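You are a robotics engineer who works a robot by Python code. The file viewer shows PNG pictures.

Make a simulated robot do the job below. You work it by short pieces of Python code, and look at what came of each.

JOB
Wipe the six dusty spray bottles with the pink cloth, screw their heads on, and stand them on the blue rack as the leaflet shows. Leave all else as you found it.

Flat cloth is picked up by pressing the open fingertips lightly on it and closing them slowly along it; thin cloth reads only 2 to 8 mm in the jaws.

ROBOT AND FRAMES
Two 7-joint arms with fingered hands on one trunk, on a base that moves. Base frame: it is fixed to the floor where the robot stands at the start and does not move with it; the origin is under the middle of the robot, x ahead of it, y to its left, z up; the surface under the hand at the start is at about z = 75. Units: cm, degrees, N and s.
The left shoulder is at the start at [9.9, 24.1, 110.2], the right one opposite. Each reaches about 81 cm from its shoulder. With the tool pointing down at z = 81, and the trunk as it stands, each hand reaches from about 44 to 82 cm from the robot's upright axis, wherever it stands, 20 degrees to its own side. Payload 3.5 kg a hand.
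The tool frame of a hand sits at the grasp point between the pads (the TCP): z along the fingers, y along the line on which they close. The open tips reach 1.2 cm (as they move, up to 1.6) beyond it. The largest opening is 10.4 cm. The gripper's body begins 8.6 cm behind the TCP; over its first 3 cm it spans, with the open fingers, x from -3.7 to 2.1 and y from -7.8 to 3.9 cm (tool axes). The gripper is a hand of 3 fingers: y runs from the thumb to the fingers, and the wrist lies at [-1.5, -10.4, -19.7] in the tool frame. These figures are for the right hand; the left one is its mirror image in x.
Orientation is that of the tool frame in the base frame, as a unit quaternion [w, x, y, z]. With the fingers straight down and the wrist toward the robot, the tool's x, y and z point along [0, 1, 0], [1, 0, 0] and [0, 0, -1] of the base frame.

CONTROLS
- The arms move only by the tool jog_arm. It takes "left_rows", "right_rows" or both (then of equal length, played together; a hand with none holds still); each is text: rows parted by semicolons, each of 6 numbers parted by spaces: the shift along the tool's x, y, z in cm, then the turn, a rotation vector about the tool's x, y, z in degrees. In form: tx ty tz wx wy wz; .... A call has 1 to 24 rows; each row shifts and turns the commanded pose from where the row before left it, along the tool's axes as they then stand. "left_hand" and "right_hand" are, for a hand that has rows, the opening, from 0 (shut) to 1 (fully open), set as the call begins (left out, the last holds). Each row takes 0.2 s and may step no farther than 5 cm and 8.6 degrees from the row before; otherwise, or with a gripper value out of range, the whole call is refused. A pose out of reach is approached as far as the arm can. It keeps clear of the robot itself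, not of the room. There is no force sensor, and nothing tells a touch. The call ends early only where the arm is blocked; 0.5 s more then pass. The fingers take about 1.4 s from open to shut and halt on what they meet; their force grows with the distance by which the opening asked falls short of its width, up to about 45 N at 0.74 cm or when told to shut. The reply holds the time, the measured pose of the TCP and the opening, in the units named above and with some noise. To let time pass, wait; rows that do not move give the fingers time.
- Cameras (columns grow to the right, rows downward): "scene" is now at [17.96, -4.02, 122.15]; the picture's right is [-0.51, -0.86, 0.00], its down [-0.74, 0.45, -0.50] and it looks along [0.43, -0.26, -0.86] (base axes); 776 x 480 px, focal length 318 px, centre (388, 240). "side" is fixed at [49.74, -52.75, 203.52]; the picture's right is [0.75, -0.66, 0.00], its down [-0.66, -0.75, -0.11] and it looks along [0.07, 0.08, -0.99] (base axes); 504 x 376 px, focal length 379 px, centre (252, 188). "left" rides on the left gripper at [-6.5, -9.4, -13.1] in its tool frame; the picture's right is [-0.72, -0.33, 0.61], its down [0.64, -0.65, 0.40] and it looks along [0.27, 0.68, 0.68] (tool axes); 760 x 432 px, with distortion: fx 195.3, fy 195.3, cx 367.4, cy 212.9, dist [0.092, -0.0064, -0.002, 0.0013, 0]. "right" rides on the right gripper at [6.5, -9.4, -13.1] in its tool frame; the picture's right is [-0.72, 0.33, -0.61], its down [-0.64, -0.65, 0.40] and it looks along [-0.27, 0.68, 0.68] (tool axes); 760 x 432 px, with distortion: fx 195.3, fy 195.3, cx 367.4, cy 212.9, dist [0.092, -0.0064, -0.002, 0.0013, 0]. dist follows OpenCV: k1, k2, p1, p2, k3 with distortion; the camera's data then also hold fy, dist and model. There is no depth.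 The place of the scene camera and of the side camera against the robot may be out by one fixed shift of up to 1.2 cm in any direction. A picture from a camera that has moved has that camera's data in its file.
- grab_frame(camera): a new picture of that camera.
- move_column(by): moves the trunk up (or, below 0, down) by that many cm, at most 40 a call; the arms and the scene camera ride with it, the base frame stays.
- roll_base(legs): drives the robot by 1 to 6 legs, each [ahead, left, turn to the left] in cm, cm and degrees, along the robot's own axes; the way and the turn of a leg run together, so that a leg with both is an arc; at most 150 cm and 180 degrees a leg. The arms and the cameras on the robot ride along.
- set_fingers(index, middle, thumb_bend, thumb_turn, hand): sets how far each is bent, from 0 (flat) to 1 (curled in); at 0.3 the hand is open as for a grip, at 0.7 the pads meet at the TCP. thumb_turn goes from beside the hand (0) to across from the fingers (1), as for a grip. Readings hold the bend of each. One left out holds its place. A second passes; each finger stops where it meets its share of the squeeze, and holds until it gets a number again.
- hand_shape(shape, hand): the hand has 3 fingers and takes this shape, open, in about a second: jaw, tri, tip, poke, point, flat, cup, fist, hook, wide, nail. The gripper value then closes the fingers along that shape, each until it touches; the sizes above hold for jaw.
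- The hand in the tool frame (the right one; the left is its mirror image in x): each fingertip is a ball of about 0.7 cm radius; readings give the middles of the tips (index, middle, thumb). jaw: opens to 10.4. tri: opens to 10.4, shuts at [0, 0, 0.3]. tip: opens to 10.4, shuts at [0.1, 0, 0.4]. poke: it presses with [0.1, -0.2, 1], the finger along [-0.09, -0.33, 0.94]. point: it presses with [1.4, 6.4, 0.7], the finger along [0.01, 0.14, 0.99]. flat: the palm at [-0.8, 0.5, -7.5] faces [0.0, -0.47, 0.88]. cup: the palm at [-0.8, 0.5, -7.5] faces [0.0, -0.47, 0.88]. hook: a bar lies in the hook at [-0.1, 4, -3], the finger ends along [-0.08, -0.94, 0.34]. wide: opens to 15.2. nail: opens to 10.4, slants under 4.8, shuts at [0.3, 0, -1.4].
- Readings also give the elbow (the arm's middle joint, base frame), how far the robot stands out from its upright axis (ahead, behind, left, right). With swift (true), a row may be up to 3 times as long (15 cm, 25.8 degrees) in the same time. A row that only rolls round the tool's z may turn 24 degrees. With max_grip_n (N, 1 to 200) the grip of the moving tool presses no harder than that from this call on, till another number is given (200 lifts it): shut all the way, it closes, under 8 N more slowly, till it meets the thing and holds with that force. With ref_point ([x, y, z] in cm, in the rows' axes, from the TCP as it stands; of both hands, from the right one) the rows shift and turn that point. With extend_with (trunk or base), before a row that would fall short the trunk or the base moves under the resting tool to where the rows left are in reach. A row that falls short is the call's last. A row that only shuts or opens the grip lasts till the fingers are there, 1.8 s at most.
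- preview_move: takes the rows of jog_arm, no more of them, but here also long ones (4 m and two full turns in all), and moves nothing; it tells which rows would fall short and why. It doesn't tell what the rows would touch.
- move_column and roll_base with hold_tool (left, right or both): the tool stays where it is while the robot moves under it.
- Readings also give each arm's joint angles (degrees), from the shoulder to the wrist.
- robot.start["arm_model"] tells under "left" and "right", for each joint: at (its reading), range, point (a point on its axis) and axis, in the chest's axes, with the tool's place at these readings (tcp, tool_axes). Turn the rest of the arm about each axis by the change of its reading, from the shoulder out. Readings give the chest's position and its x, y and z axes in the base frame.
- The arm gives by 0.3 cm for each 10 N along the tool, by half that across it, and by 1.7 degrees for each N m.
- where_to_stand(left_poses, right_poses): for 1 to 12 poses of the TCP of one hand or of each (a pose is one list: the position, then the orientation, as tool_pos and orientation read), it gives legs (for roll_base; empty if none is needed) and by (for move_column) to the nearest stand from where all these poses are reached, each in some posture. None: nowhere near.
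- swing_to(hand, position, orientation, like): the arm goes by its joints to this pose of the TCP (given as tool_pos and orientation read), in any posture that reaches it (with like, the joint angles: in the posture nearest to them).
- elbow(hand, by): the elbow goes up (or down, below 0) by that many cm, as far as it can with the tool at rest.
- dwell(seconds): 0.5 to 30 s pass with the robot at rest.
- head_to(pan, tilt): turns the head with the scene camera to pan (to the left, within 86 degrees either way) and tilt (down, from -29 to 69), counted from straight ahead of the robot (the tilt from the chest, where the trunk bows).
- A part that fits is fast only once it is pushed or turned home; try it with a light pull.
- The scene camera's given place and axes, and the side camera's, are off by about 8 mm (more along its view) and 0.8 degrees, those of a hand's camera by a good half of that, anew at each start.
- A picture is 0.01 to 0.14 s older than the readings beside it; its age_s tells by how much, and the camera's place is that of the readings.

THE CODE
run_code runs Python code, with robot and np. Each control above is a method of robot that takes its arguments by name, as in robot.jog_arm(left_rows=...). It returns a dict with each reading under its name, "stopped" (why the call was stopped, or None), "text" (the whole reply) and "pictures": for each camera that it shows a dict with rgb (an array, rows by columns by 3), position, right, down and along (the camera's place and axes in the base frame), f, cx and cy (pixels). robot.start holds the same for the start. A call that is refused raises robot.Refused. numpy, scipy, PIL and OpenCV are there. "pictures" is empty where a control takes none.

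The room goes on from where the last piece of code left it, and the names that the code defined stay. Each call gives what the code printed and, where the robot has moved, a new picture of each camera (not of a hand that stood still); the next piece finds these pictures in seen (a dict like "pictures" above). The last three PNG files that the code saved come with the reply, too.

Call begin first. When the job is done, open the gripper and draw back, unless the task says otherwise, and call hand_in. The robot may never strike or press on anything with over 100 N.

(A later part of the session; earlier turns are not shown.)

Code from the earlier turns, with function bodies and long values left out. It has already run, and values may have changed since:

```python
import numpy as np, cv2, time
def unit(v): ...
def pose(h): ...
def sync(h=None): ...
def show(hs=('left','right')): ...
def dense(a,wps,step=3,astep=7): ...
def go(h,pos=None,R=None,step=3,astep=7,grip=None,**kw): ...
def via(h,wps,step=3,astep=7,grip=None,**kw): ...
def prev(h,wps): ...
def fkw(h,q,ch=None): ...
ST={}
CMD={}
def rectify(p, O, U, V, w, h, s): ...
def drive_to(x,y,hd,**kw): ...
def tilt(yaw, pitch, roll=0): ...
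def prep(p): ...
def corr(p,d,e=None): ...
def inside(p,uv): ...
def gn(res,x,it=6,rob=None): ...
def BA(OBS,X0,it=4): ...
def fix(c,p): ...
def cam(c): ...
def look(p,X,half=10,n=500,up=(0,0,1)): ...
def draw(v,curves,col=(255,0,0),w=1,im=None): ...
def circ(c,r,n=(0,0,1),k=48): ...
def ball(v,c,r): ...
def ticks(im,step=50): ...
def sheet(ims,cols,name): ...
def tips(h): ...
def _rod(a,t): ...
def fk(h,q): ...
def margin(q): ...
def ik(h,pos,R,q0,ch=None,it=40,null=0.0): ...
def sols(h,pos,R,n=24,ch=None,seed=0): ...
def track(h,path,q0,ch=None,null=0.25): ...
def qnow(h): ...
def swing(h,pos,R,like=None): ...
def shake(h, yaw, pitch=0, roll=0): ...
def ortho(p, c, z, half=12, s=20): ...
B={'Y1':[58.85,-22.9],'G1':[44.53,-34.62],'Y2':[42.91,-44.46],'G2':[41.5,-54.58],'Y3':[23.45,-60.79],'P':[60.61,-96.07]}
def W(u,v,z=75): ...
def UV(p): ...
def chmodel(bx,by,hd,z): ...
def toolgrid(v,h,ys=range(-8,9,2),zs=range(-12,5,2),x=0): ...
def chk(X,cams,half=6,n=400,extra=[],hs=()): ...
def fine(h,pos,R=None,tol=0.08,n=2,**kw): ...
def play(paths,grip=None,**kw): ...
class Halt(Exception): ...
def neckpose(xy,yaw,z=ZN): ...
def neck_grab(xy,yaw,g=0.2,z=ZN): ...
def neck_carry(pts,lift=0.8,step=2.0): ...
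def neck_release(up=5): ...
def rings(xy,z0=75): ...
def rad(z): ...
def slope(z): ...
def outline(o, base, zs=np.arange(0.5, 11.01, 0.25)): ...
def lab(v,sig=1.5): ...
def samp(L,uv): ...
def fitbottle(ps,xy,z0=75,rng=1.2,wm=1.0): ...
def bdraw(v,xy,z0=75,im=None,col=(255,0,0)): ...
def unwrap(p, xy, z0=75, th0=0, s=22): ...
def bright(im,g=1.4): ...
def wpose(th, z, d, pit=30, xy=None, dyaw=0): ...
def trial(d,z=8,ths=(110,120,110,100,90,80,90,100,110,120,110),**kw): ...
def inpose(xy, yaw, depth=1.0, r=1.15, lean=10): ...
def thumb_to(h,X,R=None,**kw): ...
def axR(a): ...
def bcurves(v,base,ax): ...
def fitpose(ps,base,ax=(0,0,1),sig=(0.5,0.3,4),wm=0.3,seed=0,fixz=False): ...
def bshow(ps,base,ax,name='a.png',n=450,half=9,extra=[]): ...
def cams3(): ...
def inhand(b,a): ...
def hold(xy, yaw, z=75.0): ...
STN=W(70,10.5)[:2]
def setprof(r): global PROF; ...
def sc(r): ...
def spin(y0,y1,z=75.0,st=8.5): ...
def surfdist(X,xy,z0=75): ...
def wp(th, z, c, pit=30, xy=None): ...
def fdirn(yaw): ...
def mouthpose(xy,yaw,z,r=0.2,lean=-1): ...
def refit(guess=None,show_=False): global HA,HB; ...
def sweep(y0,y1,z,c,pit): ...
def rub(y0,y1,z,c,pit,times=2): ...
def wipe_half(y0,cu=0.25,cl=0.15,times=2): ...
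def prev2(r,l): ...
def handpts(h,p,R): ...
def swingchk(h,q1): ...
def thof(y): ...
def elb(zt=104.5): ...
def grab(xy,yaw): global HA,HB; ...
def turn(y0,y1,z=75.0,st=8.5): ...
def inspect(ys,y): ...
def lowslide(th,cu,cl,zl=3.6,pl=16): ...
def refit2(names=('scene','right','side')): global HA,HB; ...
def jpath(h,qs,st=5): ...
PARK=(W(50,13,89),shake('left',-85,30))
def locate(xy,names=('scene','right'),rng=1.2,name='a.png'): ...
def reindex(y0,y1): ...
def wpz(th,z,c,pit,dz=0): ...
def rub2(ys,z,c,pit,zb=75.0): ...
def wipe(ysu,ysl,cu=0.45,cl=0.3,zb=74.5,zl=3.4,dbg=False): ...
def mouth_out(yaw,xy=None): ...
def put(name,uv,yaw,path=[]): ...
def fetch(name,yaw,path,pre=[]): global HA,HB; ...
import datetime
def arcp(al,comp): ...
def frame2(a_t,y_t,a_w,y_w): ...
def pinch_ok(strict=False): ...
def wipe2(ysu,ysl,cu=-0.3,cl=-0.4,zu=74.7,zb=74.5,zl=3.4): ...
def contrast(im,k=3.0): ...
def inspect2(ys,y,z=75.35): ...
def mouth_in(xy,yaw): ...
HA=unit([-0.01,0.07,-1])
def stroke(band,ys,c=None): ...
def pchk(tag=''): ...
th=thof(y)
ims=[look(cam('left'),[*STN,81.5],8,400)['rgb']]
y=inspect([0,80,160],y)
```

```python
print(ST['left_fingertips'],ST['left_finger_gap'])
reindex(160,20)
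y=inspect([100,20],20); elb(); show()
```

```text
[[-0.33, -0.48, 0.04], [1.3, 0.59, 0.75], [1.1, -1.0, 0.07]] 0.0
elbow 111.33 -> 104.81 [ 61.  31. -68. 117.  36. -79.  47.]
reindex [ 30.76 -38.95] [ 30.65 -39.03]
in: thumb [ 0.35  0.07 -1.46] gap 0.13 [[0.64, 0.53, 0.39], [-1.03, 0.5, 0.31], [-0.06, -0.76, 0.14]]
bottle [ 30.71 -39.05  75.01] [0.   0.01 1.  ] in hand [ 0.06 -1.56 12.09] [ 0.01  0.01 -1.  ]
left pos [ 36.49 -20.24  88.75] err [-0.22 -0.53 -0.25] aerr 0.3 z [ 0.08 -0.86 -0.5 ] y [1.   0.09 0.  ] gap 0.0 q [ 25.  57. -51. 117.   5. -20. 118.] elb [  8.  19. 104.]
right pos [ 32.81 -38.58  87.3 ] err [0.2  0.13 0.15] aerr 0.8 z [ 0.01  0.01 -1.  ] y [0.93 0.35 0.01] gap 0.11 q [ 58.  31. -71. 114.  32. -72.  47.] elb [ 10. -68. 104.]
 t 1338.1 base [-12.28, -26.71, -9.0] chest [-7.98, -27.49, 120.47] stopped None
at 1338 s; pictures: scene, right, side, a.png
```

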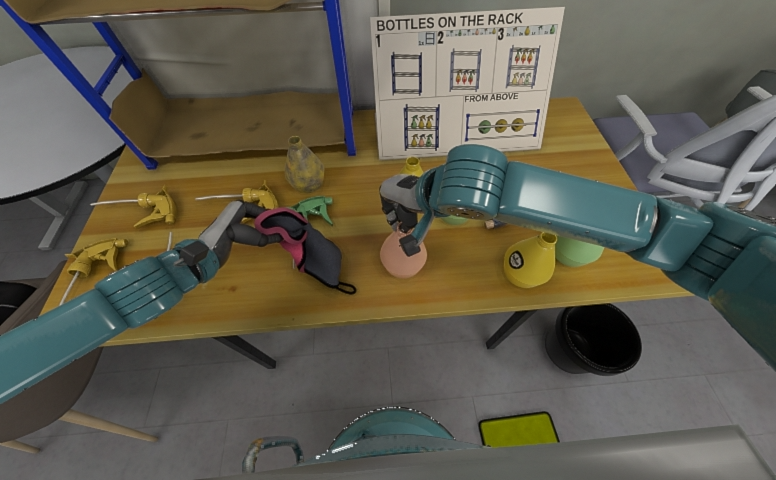

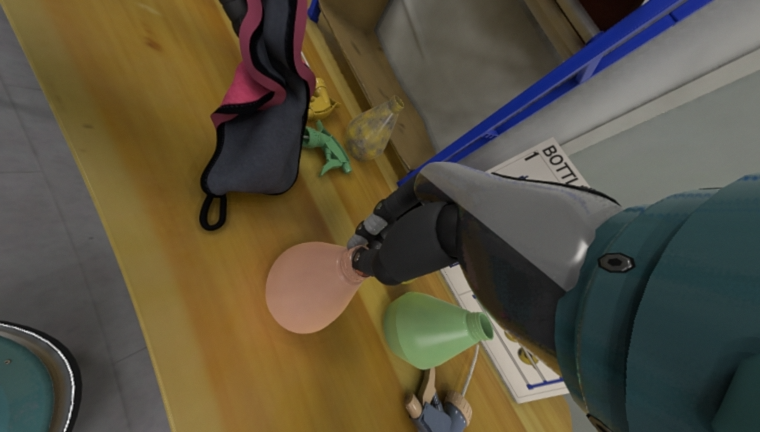

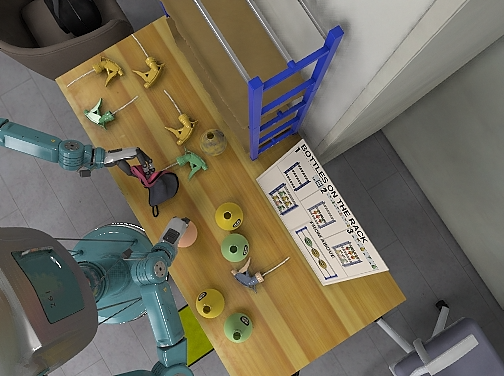

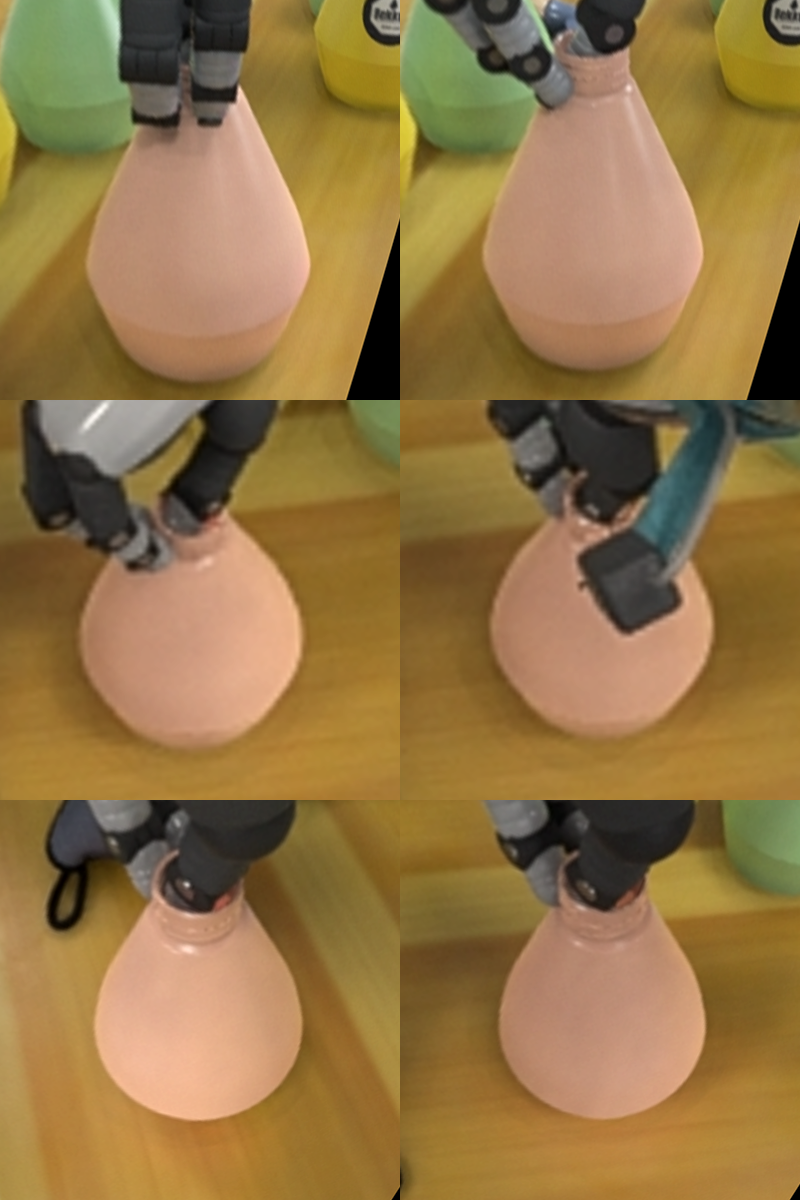

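```python
sync(); refit()
put('P',(107.5,21.5),40,[hold(W(79,11),20,79.5),hold(W(88.5,14.8),25,80.7),hold(W(98,19.7),32,80.7),hold(W(107.5,21.5),40,80.2)])
go('right',CMD['right'][0]+[0,0,3])
xy=locate(B['P'],name='a.png',rng=1.5); B['P']=list(xy)
via('right',[mouthpose(W(75,12),10,95)],step=4); elb()
go('left',CMD['left'][0]+[-3,3,7])
p,R=mouthpose(B['Y1'],0,87.1)
from scipy.spatial.transform import Rotation as Rot
def quat(R): q=Rot.from_matrix(R).as_quat(); return [float(q[3]),float(q[0]),float(q[1]),float(q[2])]
print(robot.where_to_stand(right_poses=[[*map(float,p)]+quat(R),[*map(float,p+[0,0,6])]+quat(R)])['text'])
```

```text
bottle [ 31.45 -39.45  74.94] [0.01 0.02 1.  ] in hand [-0.41 -1.7  12.34] [ 0.03  0.03 -1.  ]
located [ 36.3  -77.26] [106.92  21.5 ] moved [0.09 0.57] views [array([0.02, 0.05]), array([ 0.02, -0.04])]
elbow 109.17 -> 105.5 [ 60.  34. -58. 121.  38. -90.  49.]
legs: [[15.0, 7.5, 0.0]]
by: -10.0
at 1350 s; pictures: scene, right, left, side, a.png
```

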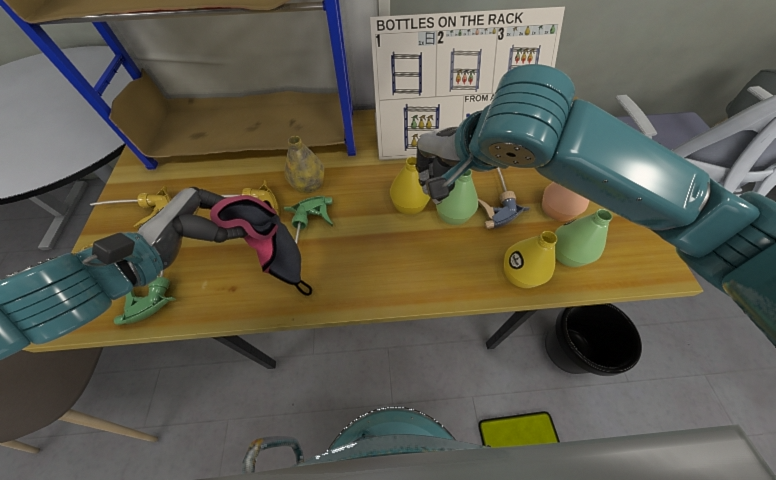

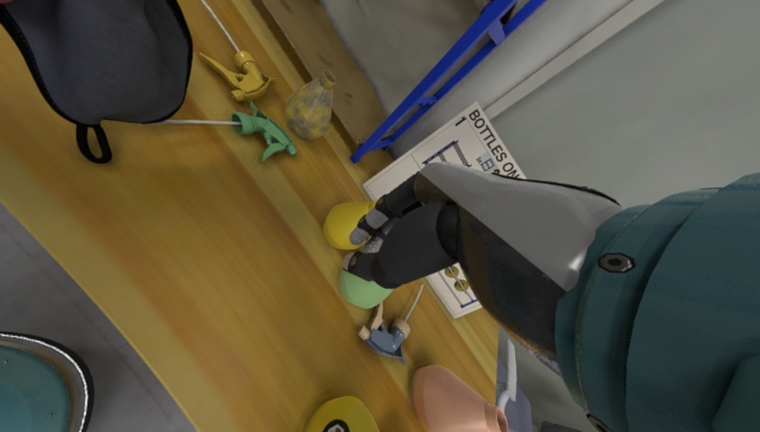

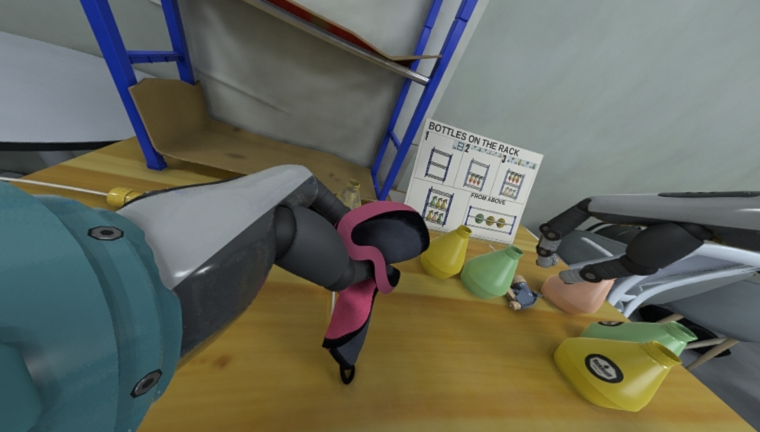

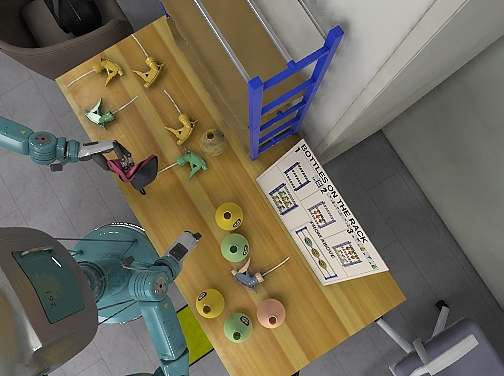

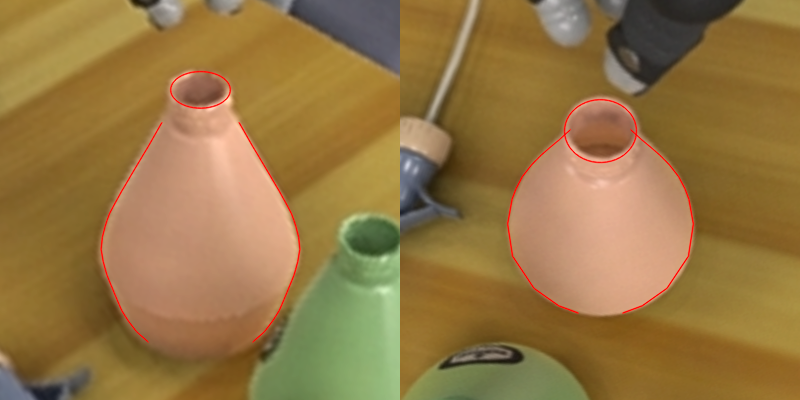

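```python
drive_to(-2.8,-11,-9)
print(prev('right',[mouthpose(B['Y1'],10,93),mouthpose(B['Y1'],10,87)]))
via('right',[mouthpose(B['Y1'],10,93)],step=3.5); show()
xy=locate(B['Y1'],name='a.png',rng=1.8,names=('scene','right','left'))
```

```text
base [-2.53, -10.82, -8.8] None
every row is in reach
right fingertips at the last pose, as now bent (base frame): [[61.2, -21.8, 86.8], [61.5, -23.5, 86.8], [58.9, -22.8, 86.9]]
left pos [43.39 -1.39 95.84] err [ 0.   -0.01  0.02] aerr 0.2 z [ 0.08 -0.86 -0.5 ] y [1.   0.09 0.  ] gap 0.0 q [ 24.  72. -46. 132.   9. -23. 125.] elb [ 17.  39. 110.]
right pos [ 60.1  -22.64  93.19] err [ 0.   -0.04 -0.04] aerr 0.2 z [-0.02 -0.   -1.  ] y [ 0.99  0.17 -0.02] gap 0.77 q [ 72.   6. -58.  64.  37. -71.  30.] elb [ 28. -41. 109.]
 t 1356.3 base [-2.5, -10.77, -8.8] chest [1.67, -12.0, 120.6] stopped None
located [ 58.62 -22.65] [49.51 35.11] moved [-0.09  0.18] views [array([-0.1 ,  0.02]), array([ 0.14, -0.04]), array([-0.1 ,  0.26])]
at 1356 s; pictures: scene, right, left, side, a.png
```

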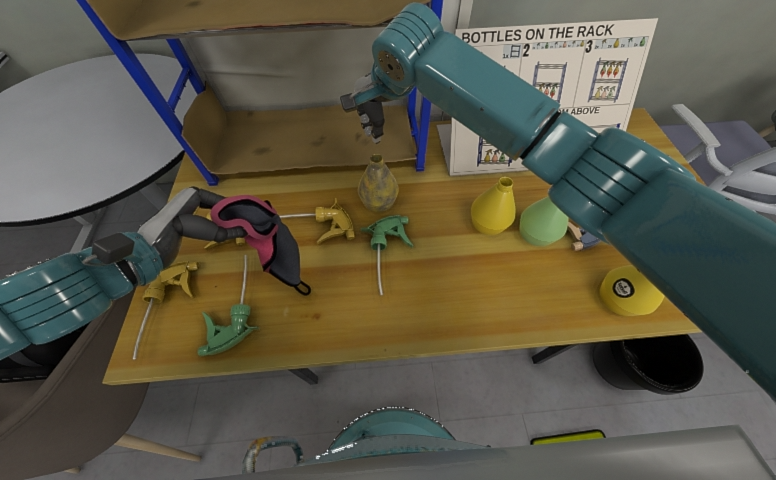

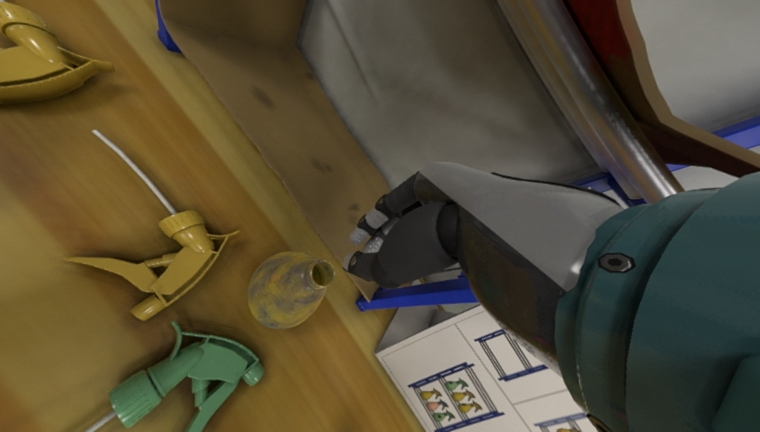

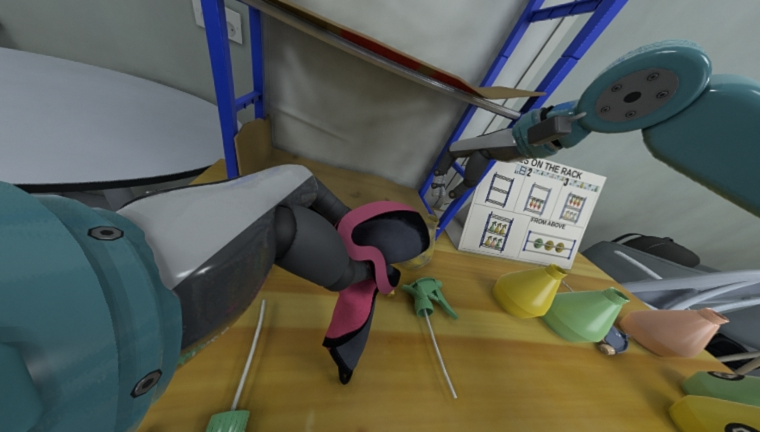

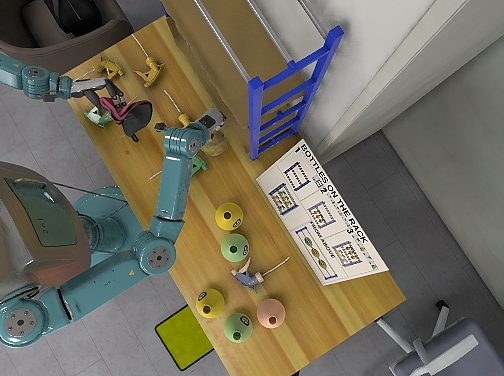

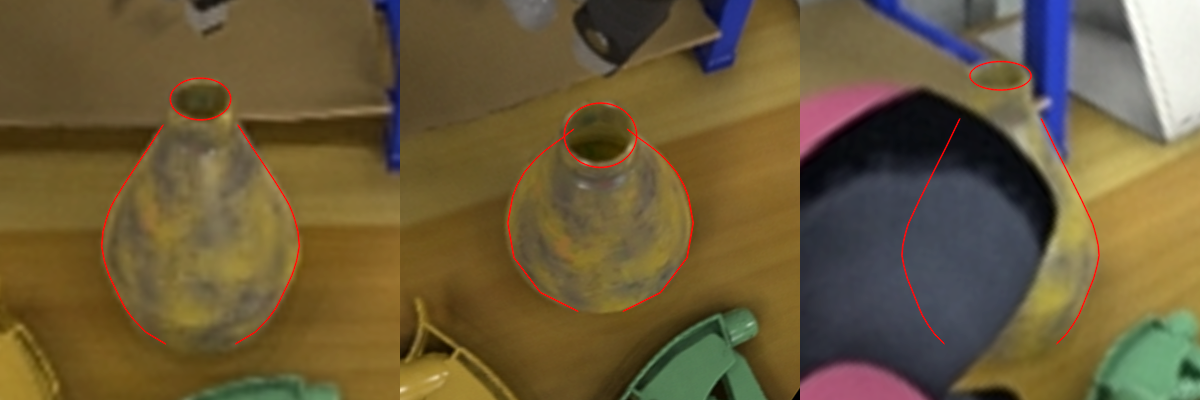

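```python
RV2=cams3()
xy=np.array([58.66,-22.72])
via('right',[mouthpose(xy,10,90.3)])
mouth_in(xy,10); HB=np.array([0.2,-1.9,12.4]); HA=unit([-0.01,0.05,-1])
via('right',[hold(xy,10,76),hold(xy,10,80.3)],step=1.5); pchk()
via('right',[hold(W(54,17.5),5,80.3),hold(W(54,17.5),5,78)],step=2.5); elb()
drive_to(-12.28,-26.71,-9)
via('right',[hold(STN,0,76.2),hold(STN,0,75.2)],step=1.5); elb()
via('left',[(PARK[0]+[-1,2,4],PARK[1]),PARK],step=3)
refit(show_=True); show()
```

```text
in: thumb [ 0.29 -0.16 -1.2 ] gap 0.27 [[0.55, 0.27, 0.3], [-1.1, 0.51, 0.24], [-0.02, -0.76, 0.23]]
 pinch 1.36 1.66 errR [-0.12 -0.18 -0.11] errL [0.01 0.   0.01]
base [-12.49, -27.36, -9.0] None
bottle [ 31.07 -39.89  75.12] [-0.01  0.05  1.  ] in hand [-0.53 -2.05 12.43] [ 0.04  0.04 -1.  ]
left pos [ 36.34 -19.72  89.05] err [-0.37 -0.01  0.05] aerr 0.2 z [ 0.08 -0.86 -0.5 ] y [1.   0.09 0.  ] gap 0.0 q [ 24.  60. -50. 118.   6. -19. 119.] elb [  8.  19. 104.]
right pos [ 32.47 -39.19  87.63] err [ 0.05 -0.03 -0.05] aerr 0.3 z [ 0.05 -0.01 -1.  ] y [1.   0.   0.05] gap 0.16 q [ 51.  24. -66. 116.  14. -91.  62.] elb [  9. -65. 100.]
 t 1370.0 base [-12.51, -27.39, -9.0] chest [-7.98, -27.89, 120.48] stopped None
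at 1370 s; pictures: scene, right, left, side, a.png
```

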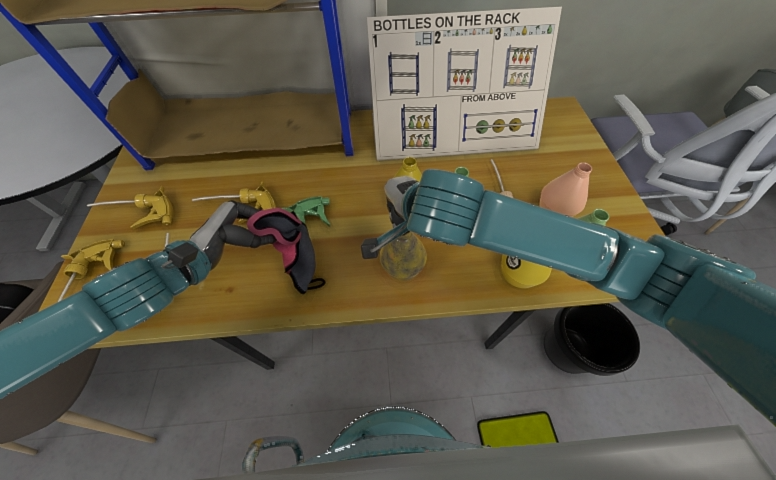

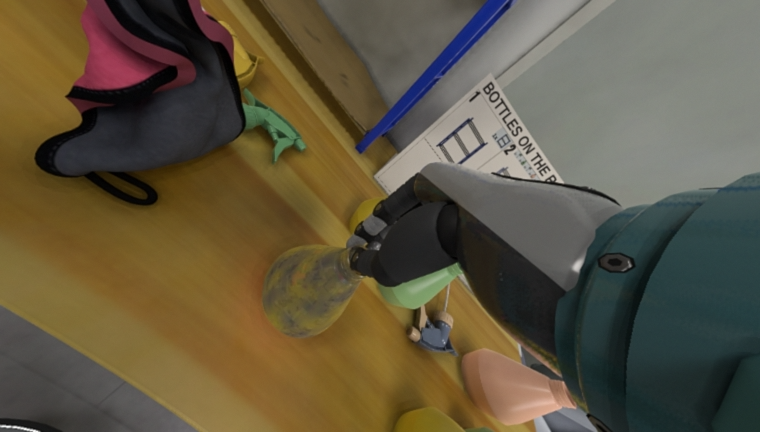

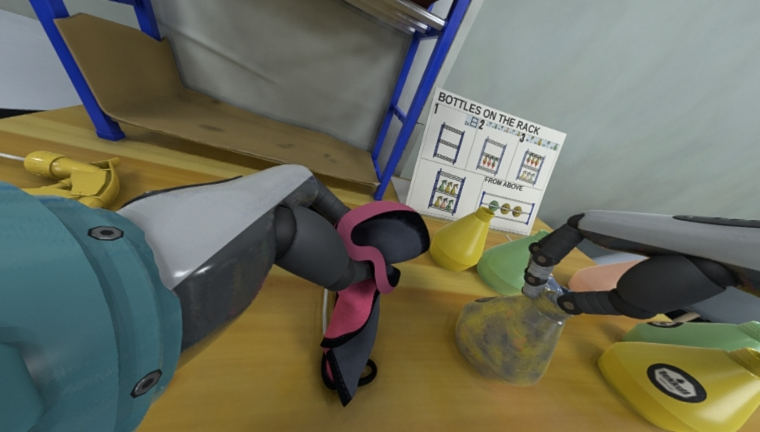

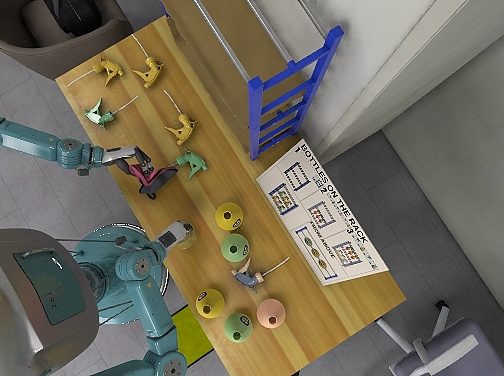

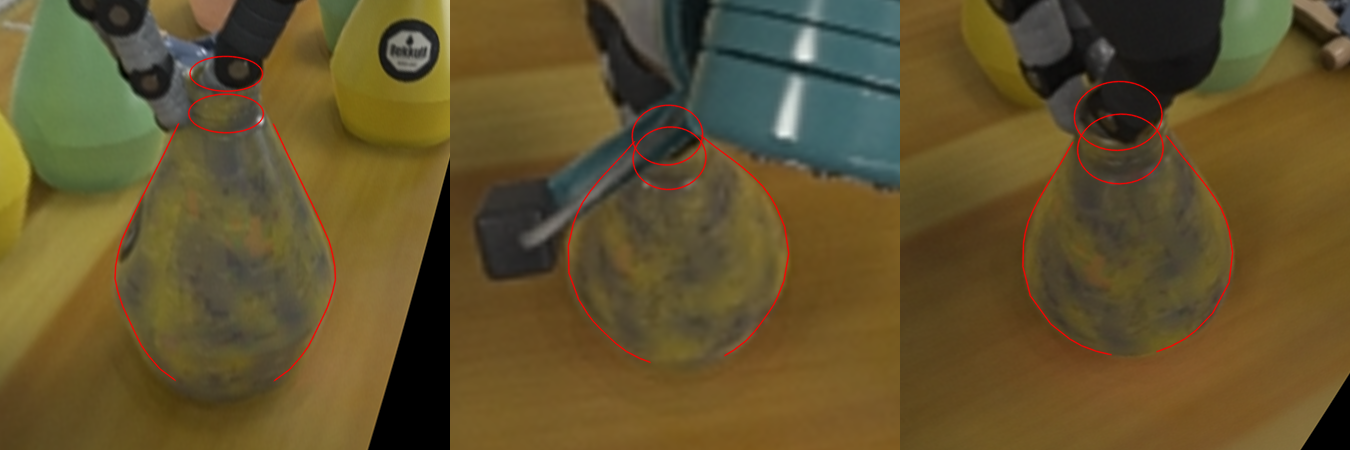

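```python
go('right',*hold(STN,0,75.0)); refit()
stroke('u',[0,170],0.2); y=stroke('l',[170,0],-0.6)
y=inspect([0],y); print(ST['left_fingertips']); show()
```

```text
bottle [ 31.22 -39.06  74.98] [0.   0.01 1.  ] in hand [-0.43 -1.99 12.39] [ 0.04  0.04 -1.  ]
start pinch 1.11 1.72 errR [-0.11  0.15  0.2 ] errL [ 0.31  0.27 -0.03]
y85 pinch 1.48 1.59 errR [0.11 0.29 0.28] errL [0.2  0.15 0.08]
y170 pinch 1.25 1.37 errR [-0.09  0.1   0.4 ] errL [ 0.38 -0.04  0.12]
bottle [ 31.99 -39.5   75.16] [-0.07  0.06  1.  ] in hand [-0.17 -2.99 12.36] [ 0.    0.12 -0.99]
start pinch 1.14 1.34 errR [0.19 0.04 0.14] errL [0.03 0.08 0.08]
y85 pinch 1.21 1.42 errR [ 0.08 -0.06  0.25] errL [ 0.23 -0.15  0.34]
y0 pinch 1.21 1.49 errR [0.02 0.09 0.23] errL [-0.02 -0.27  0.37]
bottle [ 31.39 -38.47  74.84] [-0. -0.  1.] in hand [ 0.35 -2.96 12.37] [ 0.    0.12 -0.99]
[[-0.41, -0.73, 0.07], [1.23, 0.55, 0.8], [1.22, -0.82, 0.08]]
left pos [ 36.67 -20.13  89.68] err [-0.04 -0.42  0.68] aerr 0.3 z [ 0.07 -0.86 -0.5 ] y [ 1.    0.09 -0.  ] gap 0.0 q [ 26.  60. -52. 118.   8. -20. 118.] elb [  9.  19. 105.]
right pos [ 32.81 -38.87  87.48] err [ 0.2   0.04 -0.05] aerr 0.3 z [ 0.12  0.   -0.99] y [0.99 0.   0.12] gap 0.02 q [ 55.  26. -74. 118.  12. -87.  70.] elb [  9. -66. 102.]
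 t 1394.9 base [-12.51, -27.39, -9.0] chest [-8.03, -27.92, 120.6] stopped None
at 1396 s; pictures: scene, right, left, side, a.png
```

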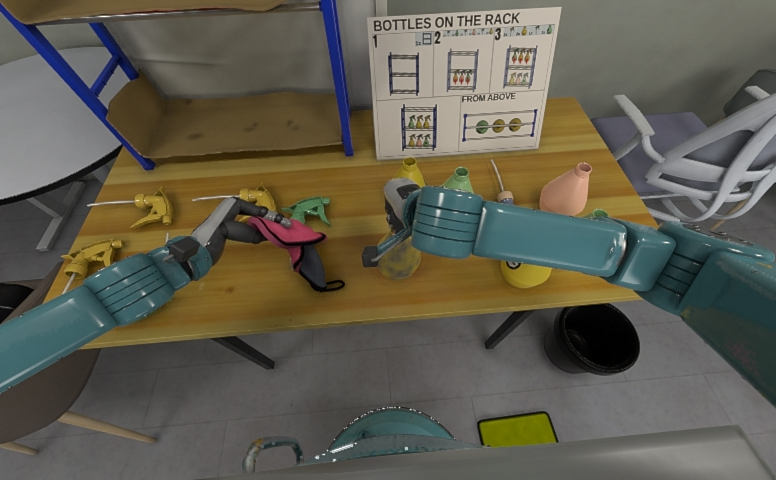

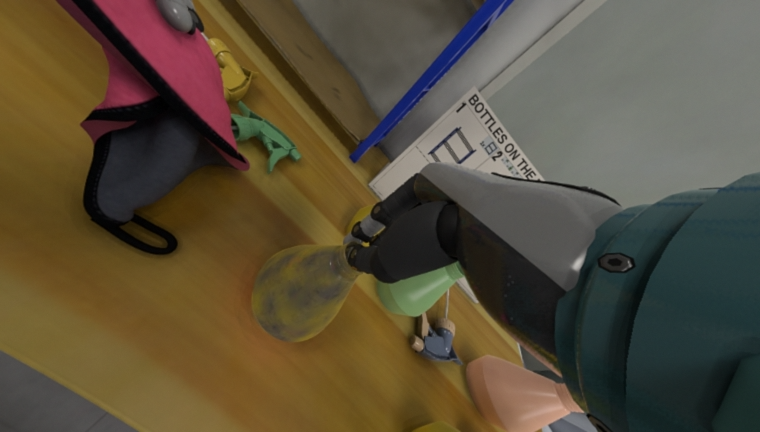

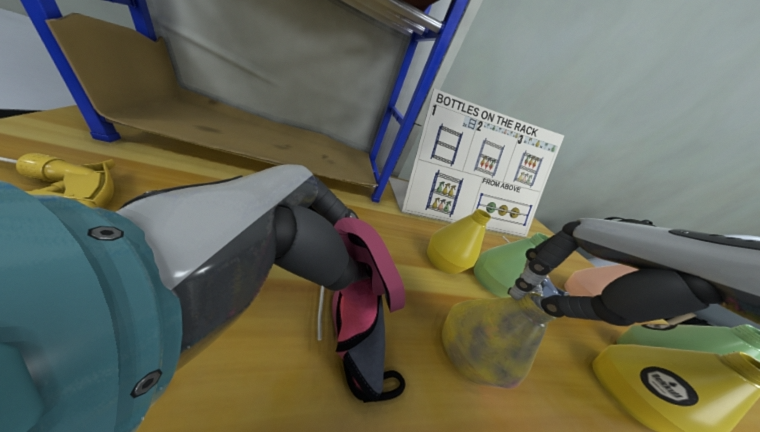

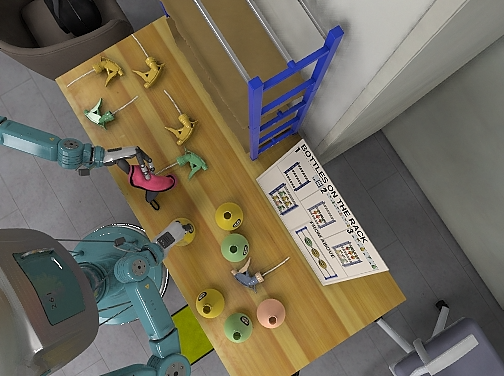

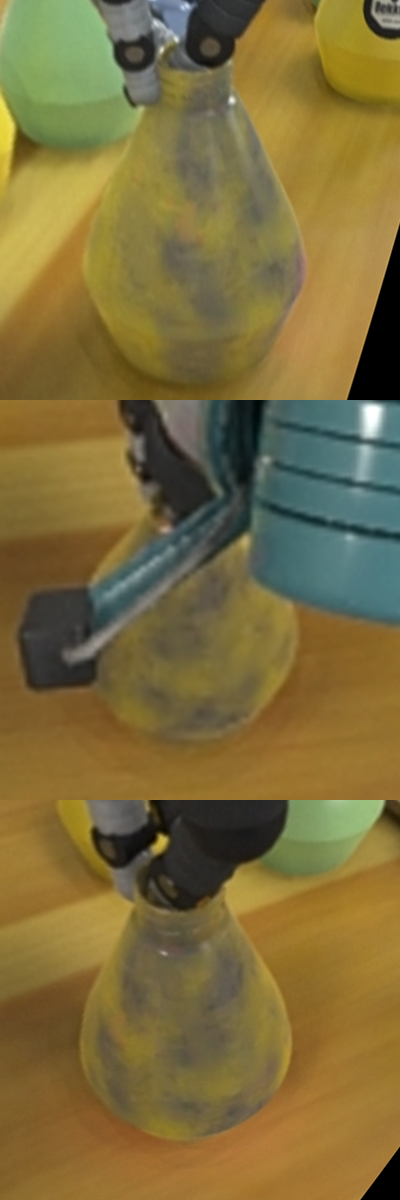

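```python
X=pose('left')[0]
vs,out=chk(X,('left','scene','right','side'),half=9,n=550,hs=('left',))
sheet([bright(o,1.3) for o in out],2,'a.png')
```

```text
at 1396 s; pictures: a.png
```

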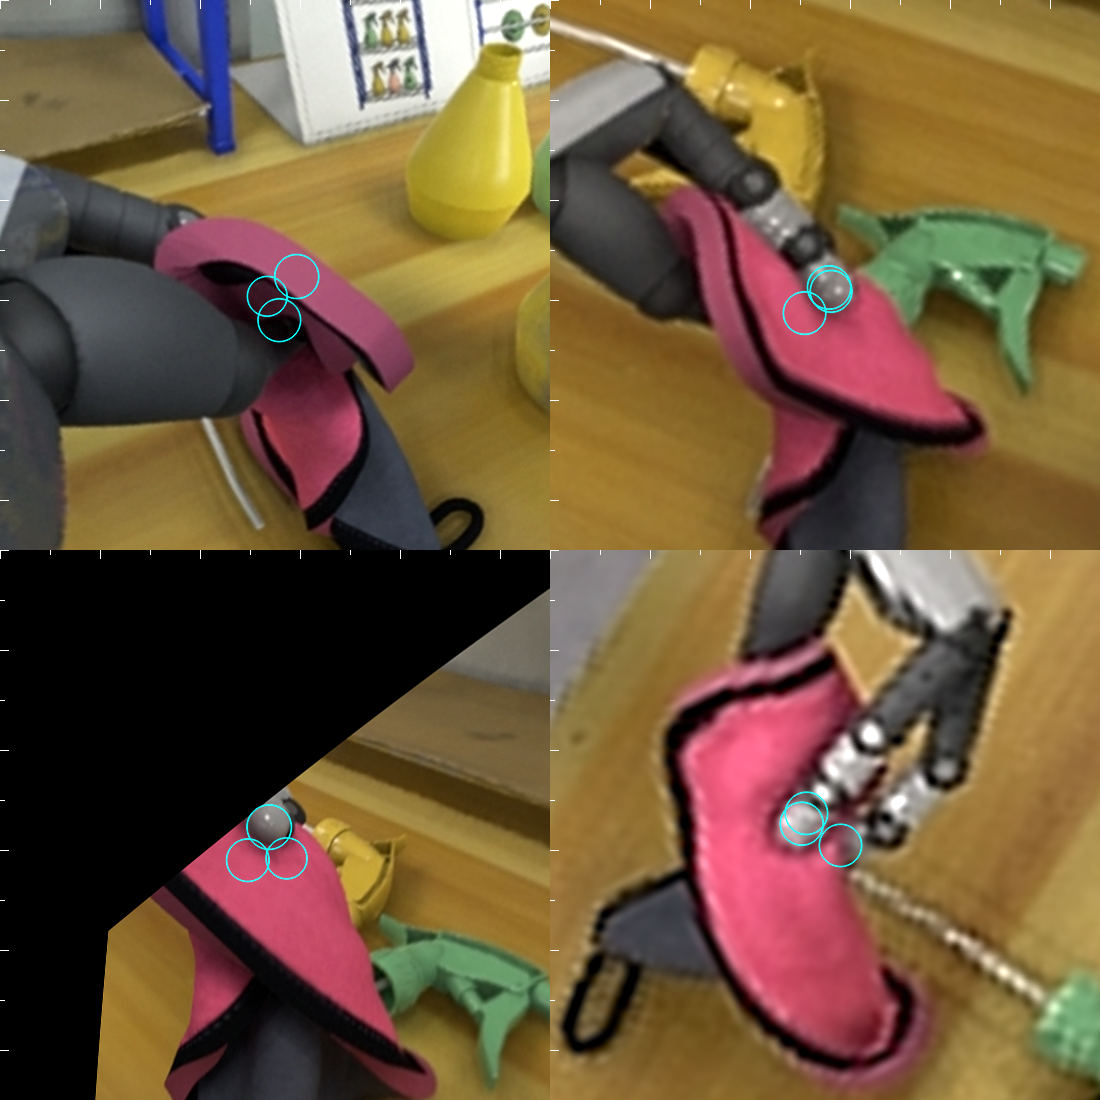

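```python
reindex(0,0)
y=stroke('l',[0,170],-0.6); y=stroke('u',[170,0],0.15)
y=inspect([0,80,170],y); print(ST['left_fingertips']); show()
```

```text
reindex [ 31.18 -38.62] [ 31.13 -38.67]
in: thumb [ 0.14 -0.09 -1.14] gap 0.05 [[0.65, 0.17, 0.37], [-1.06, 0.46, 0.24], [0.04, -0.83, 0.12]]
bottle [ 30.94 -38.96  75.3 ] [0.   0.03 1.  ] in hand [-0.16 -1.47 12.13] [ 0.02 -0.   -1.  ]
start pinch 1.20 1.70 errR [0.14 0.09 0.38] errL [-0.26  0.01 -0.14]
y85 pinch 1.27 1.61 errR [0.41 0.16 0.39] errL [ 0.16  0.18 -0.24]
y170 pinch 1.26 1.54 errR [0.08 0.02 0.66] errL [-0.04  0.27 -0.25]
bottle [ 31.12 -39.19  74.96] [-0.02  0.01  1.  ] in hand [ 0.02 -1.46 12.55] [ 0.01  0.03 -1.  ]
start pinch 1.26 1.50 errR [-0.01 -0.05 -0.04] errL [-0.09 -0.23  0.14]
y85 pinch 1.22 1.49 errR [ 0.01  0.06 -0.18] errL [-0.25 -0.01  0.14]
y0 pinch 1.21 1.60 errR [-0.01 -0.04 -0.11] errL [-0.29 -0.12  0.2 ]
bottle [ 31.08 -39.25  74.78] [0.01 0.   1.  ] in hand [-0.16 -1.74 12.58] [ 0.01  0.04 -1.  ]
[[-0.49, -0.63, 0.02], [1.39, 0.54, 0.77], [1.0, -0.77, 0.02]]
left pos [ 36.43 -19.87  89.16] err [-0.28 -0.16  0.16] aerr 0.4 z [ 0.08 -0.86 -0.5 ] y [1.   0.09 0.01] gap 0.0 q [ 39.  64. -69. 118. -15. -20. 146.] elb [ 11.  20. 107.]
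right pos [ 30.1  -38.98  87.3 ] err [ 0.13 -0.08 -0.4 ] aerr 0.2 z [-0.04 -0.01 -1.  ] y [-0.98  0.18  0.04] gap 0.05 q [  79.    3.  -85.   52.  104. -108. -126.] elb [ 19. -55. 111.]
 t 1430.7 base [-12.51, -27.39, -9.0] chest [-7.98, -27.9, 120.41] stopped None
at 1431 s; pictures: scene, right, left, side, a.png
```

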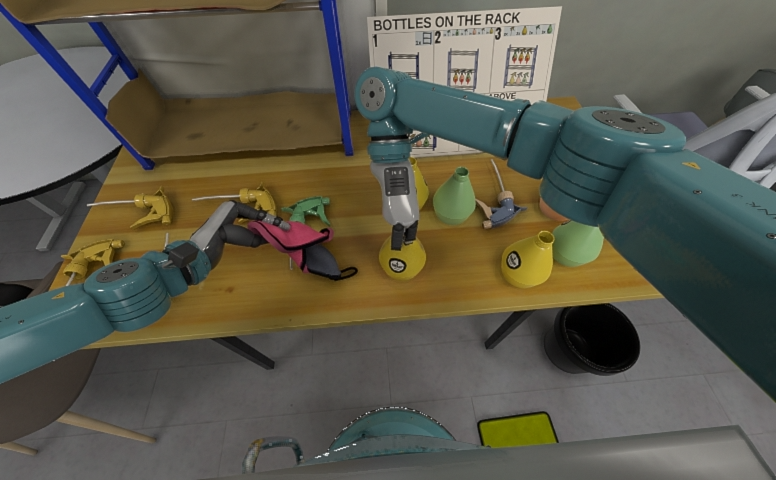

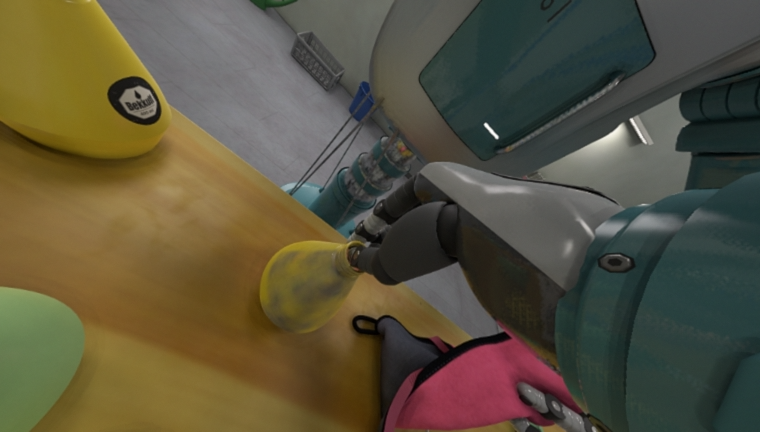

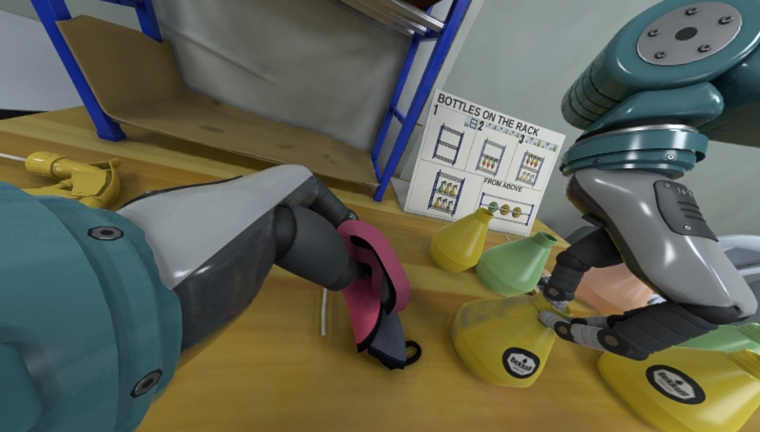

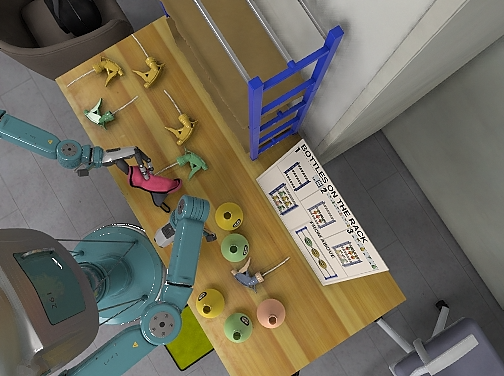

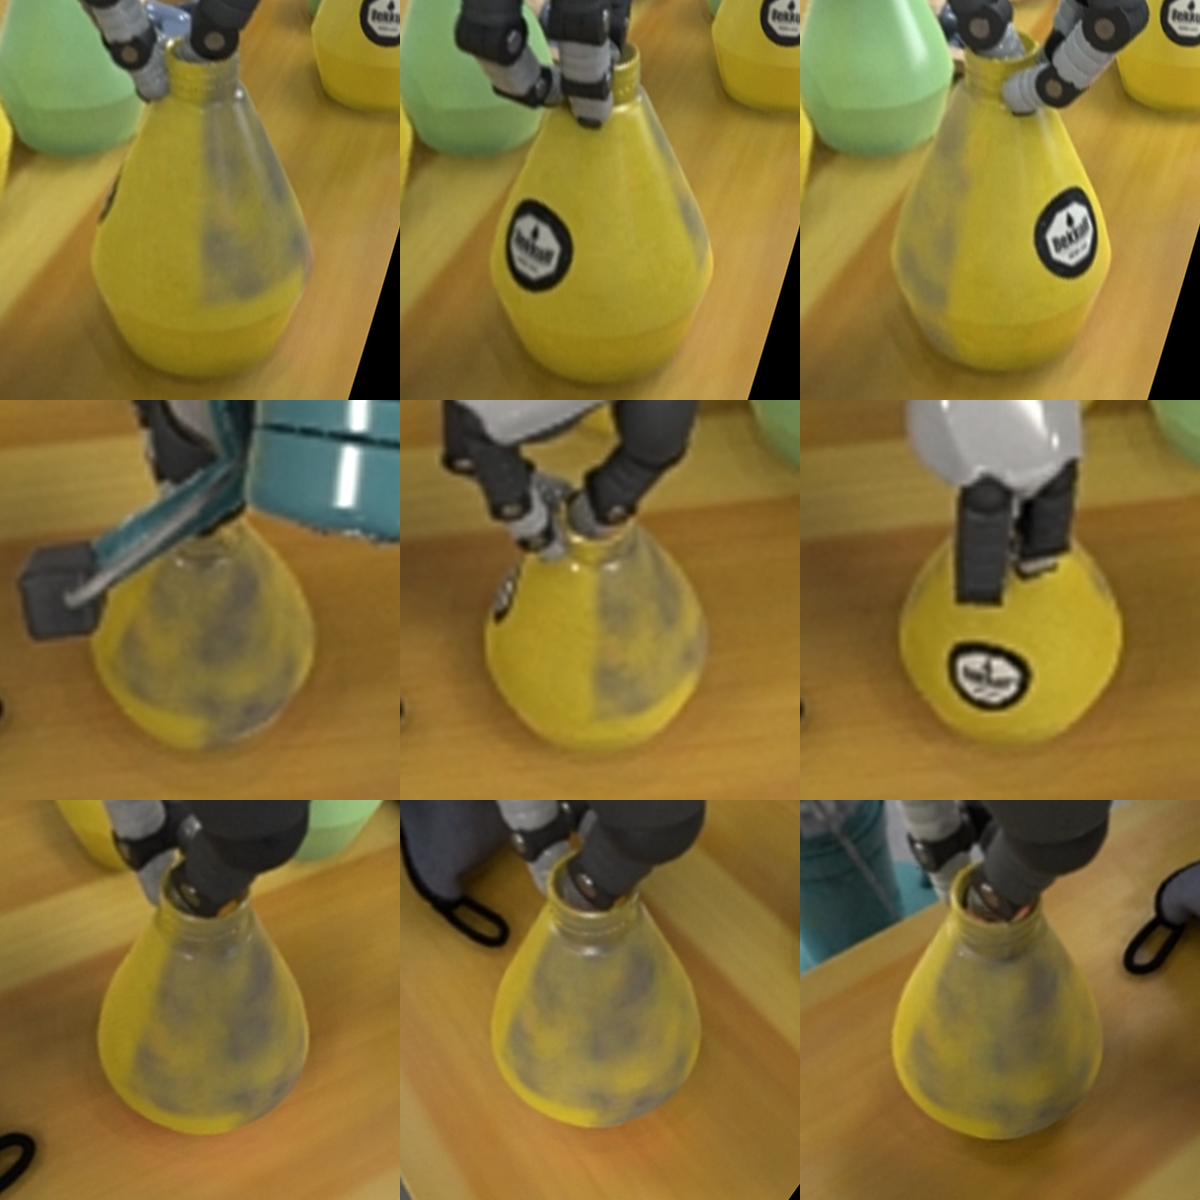

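```python
reindex(170,0)
stroke('u',[0,176],0.15); stroke('l',[176,0],-0.6); stroke('l',[0,176],-0.6); y=stroke('u',[176,0],0.15)
y=inspect([0,88,176],y); print(ST['left_fingertips']); show()
```

```text
elbow 107.33 -> 104.57 [ 62.  26. -73. 117.  27. -91.  69.]
reindex [ 30.61 -39.07] [ 30.56 -38.91]
in: thumb [ 0.14 -0.1  -1.09] gap 0.43 [[0.58, 0.5, 0.13], [-1.11, 0.4, 0.34], [0.0, -0.78, 0.22]]
bottle [ 30.45 -39.14  75.02] [0.01 0.02 1.  ] in hand [-0.02 -1.48 12.36] [ 0.02  0.01 -1.  ]
start pinch 1.47 1.69 errR [-0.02 -0.02  0.16] errL [-0.2   0.38 -0.19]
y88 pinch 1.14 1.46 errR [0.19 0.15 0.31] errL [-0.09  0.12 -0.2 ]
y176 pinch 1.29 1.41 errR [0.12 0.14 0.32] errL [ 0.2   0.12 -0.09]
bottle [ 32.08 -40.19  75.22] [-0.07  0.11  0.99] in hand [ 1.27 -2.28 12.32] [-0.1   0.08 -0.99]
straighten and regrip
bottle [ 30.9  -38.89  74.92] [0.03 0.   1.  ] in hand [ 0.98 -2.06 12.18] [-0.09  0.05 -0.99]
reindex [ 30.82 -38.68] [ 30.83 -38.76]
in: thumb [-0.38  0.14 -1.29] gap 0.45 [[0.61, 0.4, 0.27], [-0.95, 0.53, 0.22], [0.04, -0.8, 0.13]]
bottle [ 30.51 -38.41  74.9 ] [0.01 0.   1.  ] in hand [-0.19 -1.22 12.42] [-0.   -0.01 -1.  ]
start pinch 1.33 1.50 errR [0.08 0.11 0.15] errL [-0.1   0.21  0.3 ]
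y88 pinch 1.16 1.55 errR [0.07 0.04 0.39] errL [-0.12  0.27  0.34]
y0 pinch 1.23 1.56 errR [ 0.02 -0.01  0.38] errL [-0.14  0.25  0.31]
bottle [ 29.86 -39.59  75.31] [0.11 0.05 0.99] in hand [-0.75 -2.55 12.2 ] [ 0.05  0.1  -0.99]
straighten and regrip
bottle [ 31.17 -37.94  75.08] [ 0.   -0.07  1.  ] in hand [ 0.21 -2.58 12.28] [-0.02  0.1  -0.99]
elbow 107.89 -> 104.79 [ 63.  25. -72. 115.  28. -91.  68.]
reindex [ 31.51 -38.8 ] [ 31.58 -38.76]
in: thumb [ 0.21  0.1  -1.25] gap 0.17 [[0.61, 0.42, 0.3], [-1.1, 0.49, 0.22], [-0.02, -0.79, 0.23]]
bottle [ 31.64 -38.82  74.79] [-0.01 -0.02  1.  ] in hand [-0.06 -1.38 12.53] [-0.02 -0.01 -1.  ]
start pinch 1.36 1.57 errR [-0.13  0.16  0.09] errL [-0.04  0.29 -0.14]
y88 pinch 1.23 1.79 errR [0.21 0.11 0.28] errL [-0.06  0.21 -0.18]
y176 pinch 1.39 1.62 errR [-0.02  0.04  0.17] errL [-0.1   0.01 -0.05]
bottle [ 32.07 -39.41  75.16] [-0.09  0.02  1.  ] in hand [ 0.29 -2.21 12.29] [-0.04  0.09 -1.  ]
start pinch 1.17 1.49 errR [-0.21 -0.   -0.  ] errL [ 0.08  0.02 -0.09]
y88 pinch 1.21 1.48 errR [-0.25 -0.28  0.09] errL [ 0.22  0.14 -0.11]
y0 pinch 1.23 1.39 errR [-0.11 -0.25  0.14] errL [-0.02  0.15 -0.16]
bottle [ 30.54 -39.86  75.14] [-0.01  0.06  1.  ] in hand [-0.26 -2.57 12.12] [ 0.01  0.08 -1.  ]
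[[-0.51, -0.81, 0.04], [1.34, 0.76, 0.77], [1.31, -0.69, -0.03]]
left pos [ 36.54 -20.04  88.81] err [-0.17 -0.33 -0.19] aerr 0.7 z [ 0.09 -0.86 -0.5 ] y [1.   0.1  0.01] gap 0.0 q [ 40.  63. -70. 117. -15. -21. 146.] elb [ 11.  19. 107.]
right pos [ 29.41 -38.92  87.23] err [-0.12  0.16 -0.1 ] aerr 0.2 z [-0.08 -0.01 -1.  ] y [-0.99  0.07  0.08] gap 0.06 q [  80.    1.  -87.   50.  104. -110. -131.] elb [ 19. -54. 111.]
 t 1512.9 base [-12.51, -27.39, -9.0] chest [-8.03, -27.82, 120.47] stopped None
at 1513 s; pictures: scene, right, left, side, a.png
```

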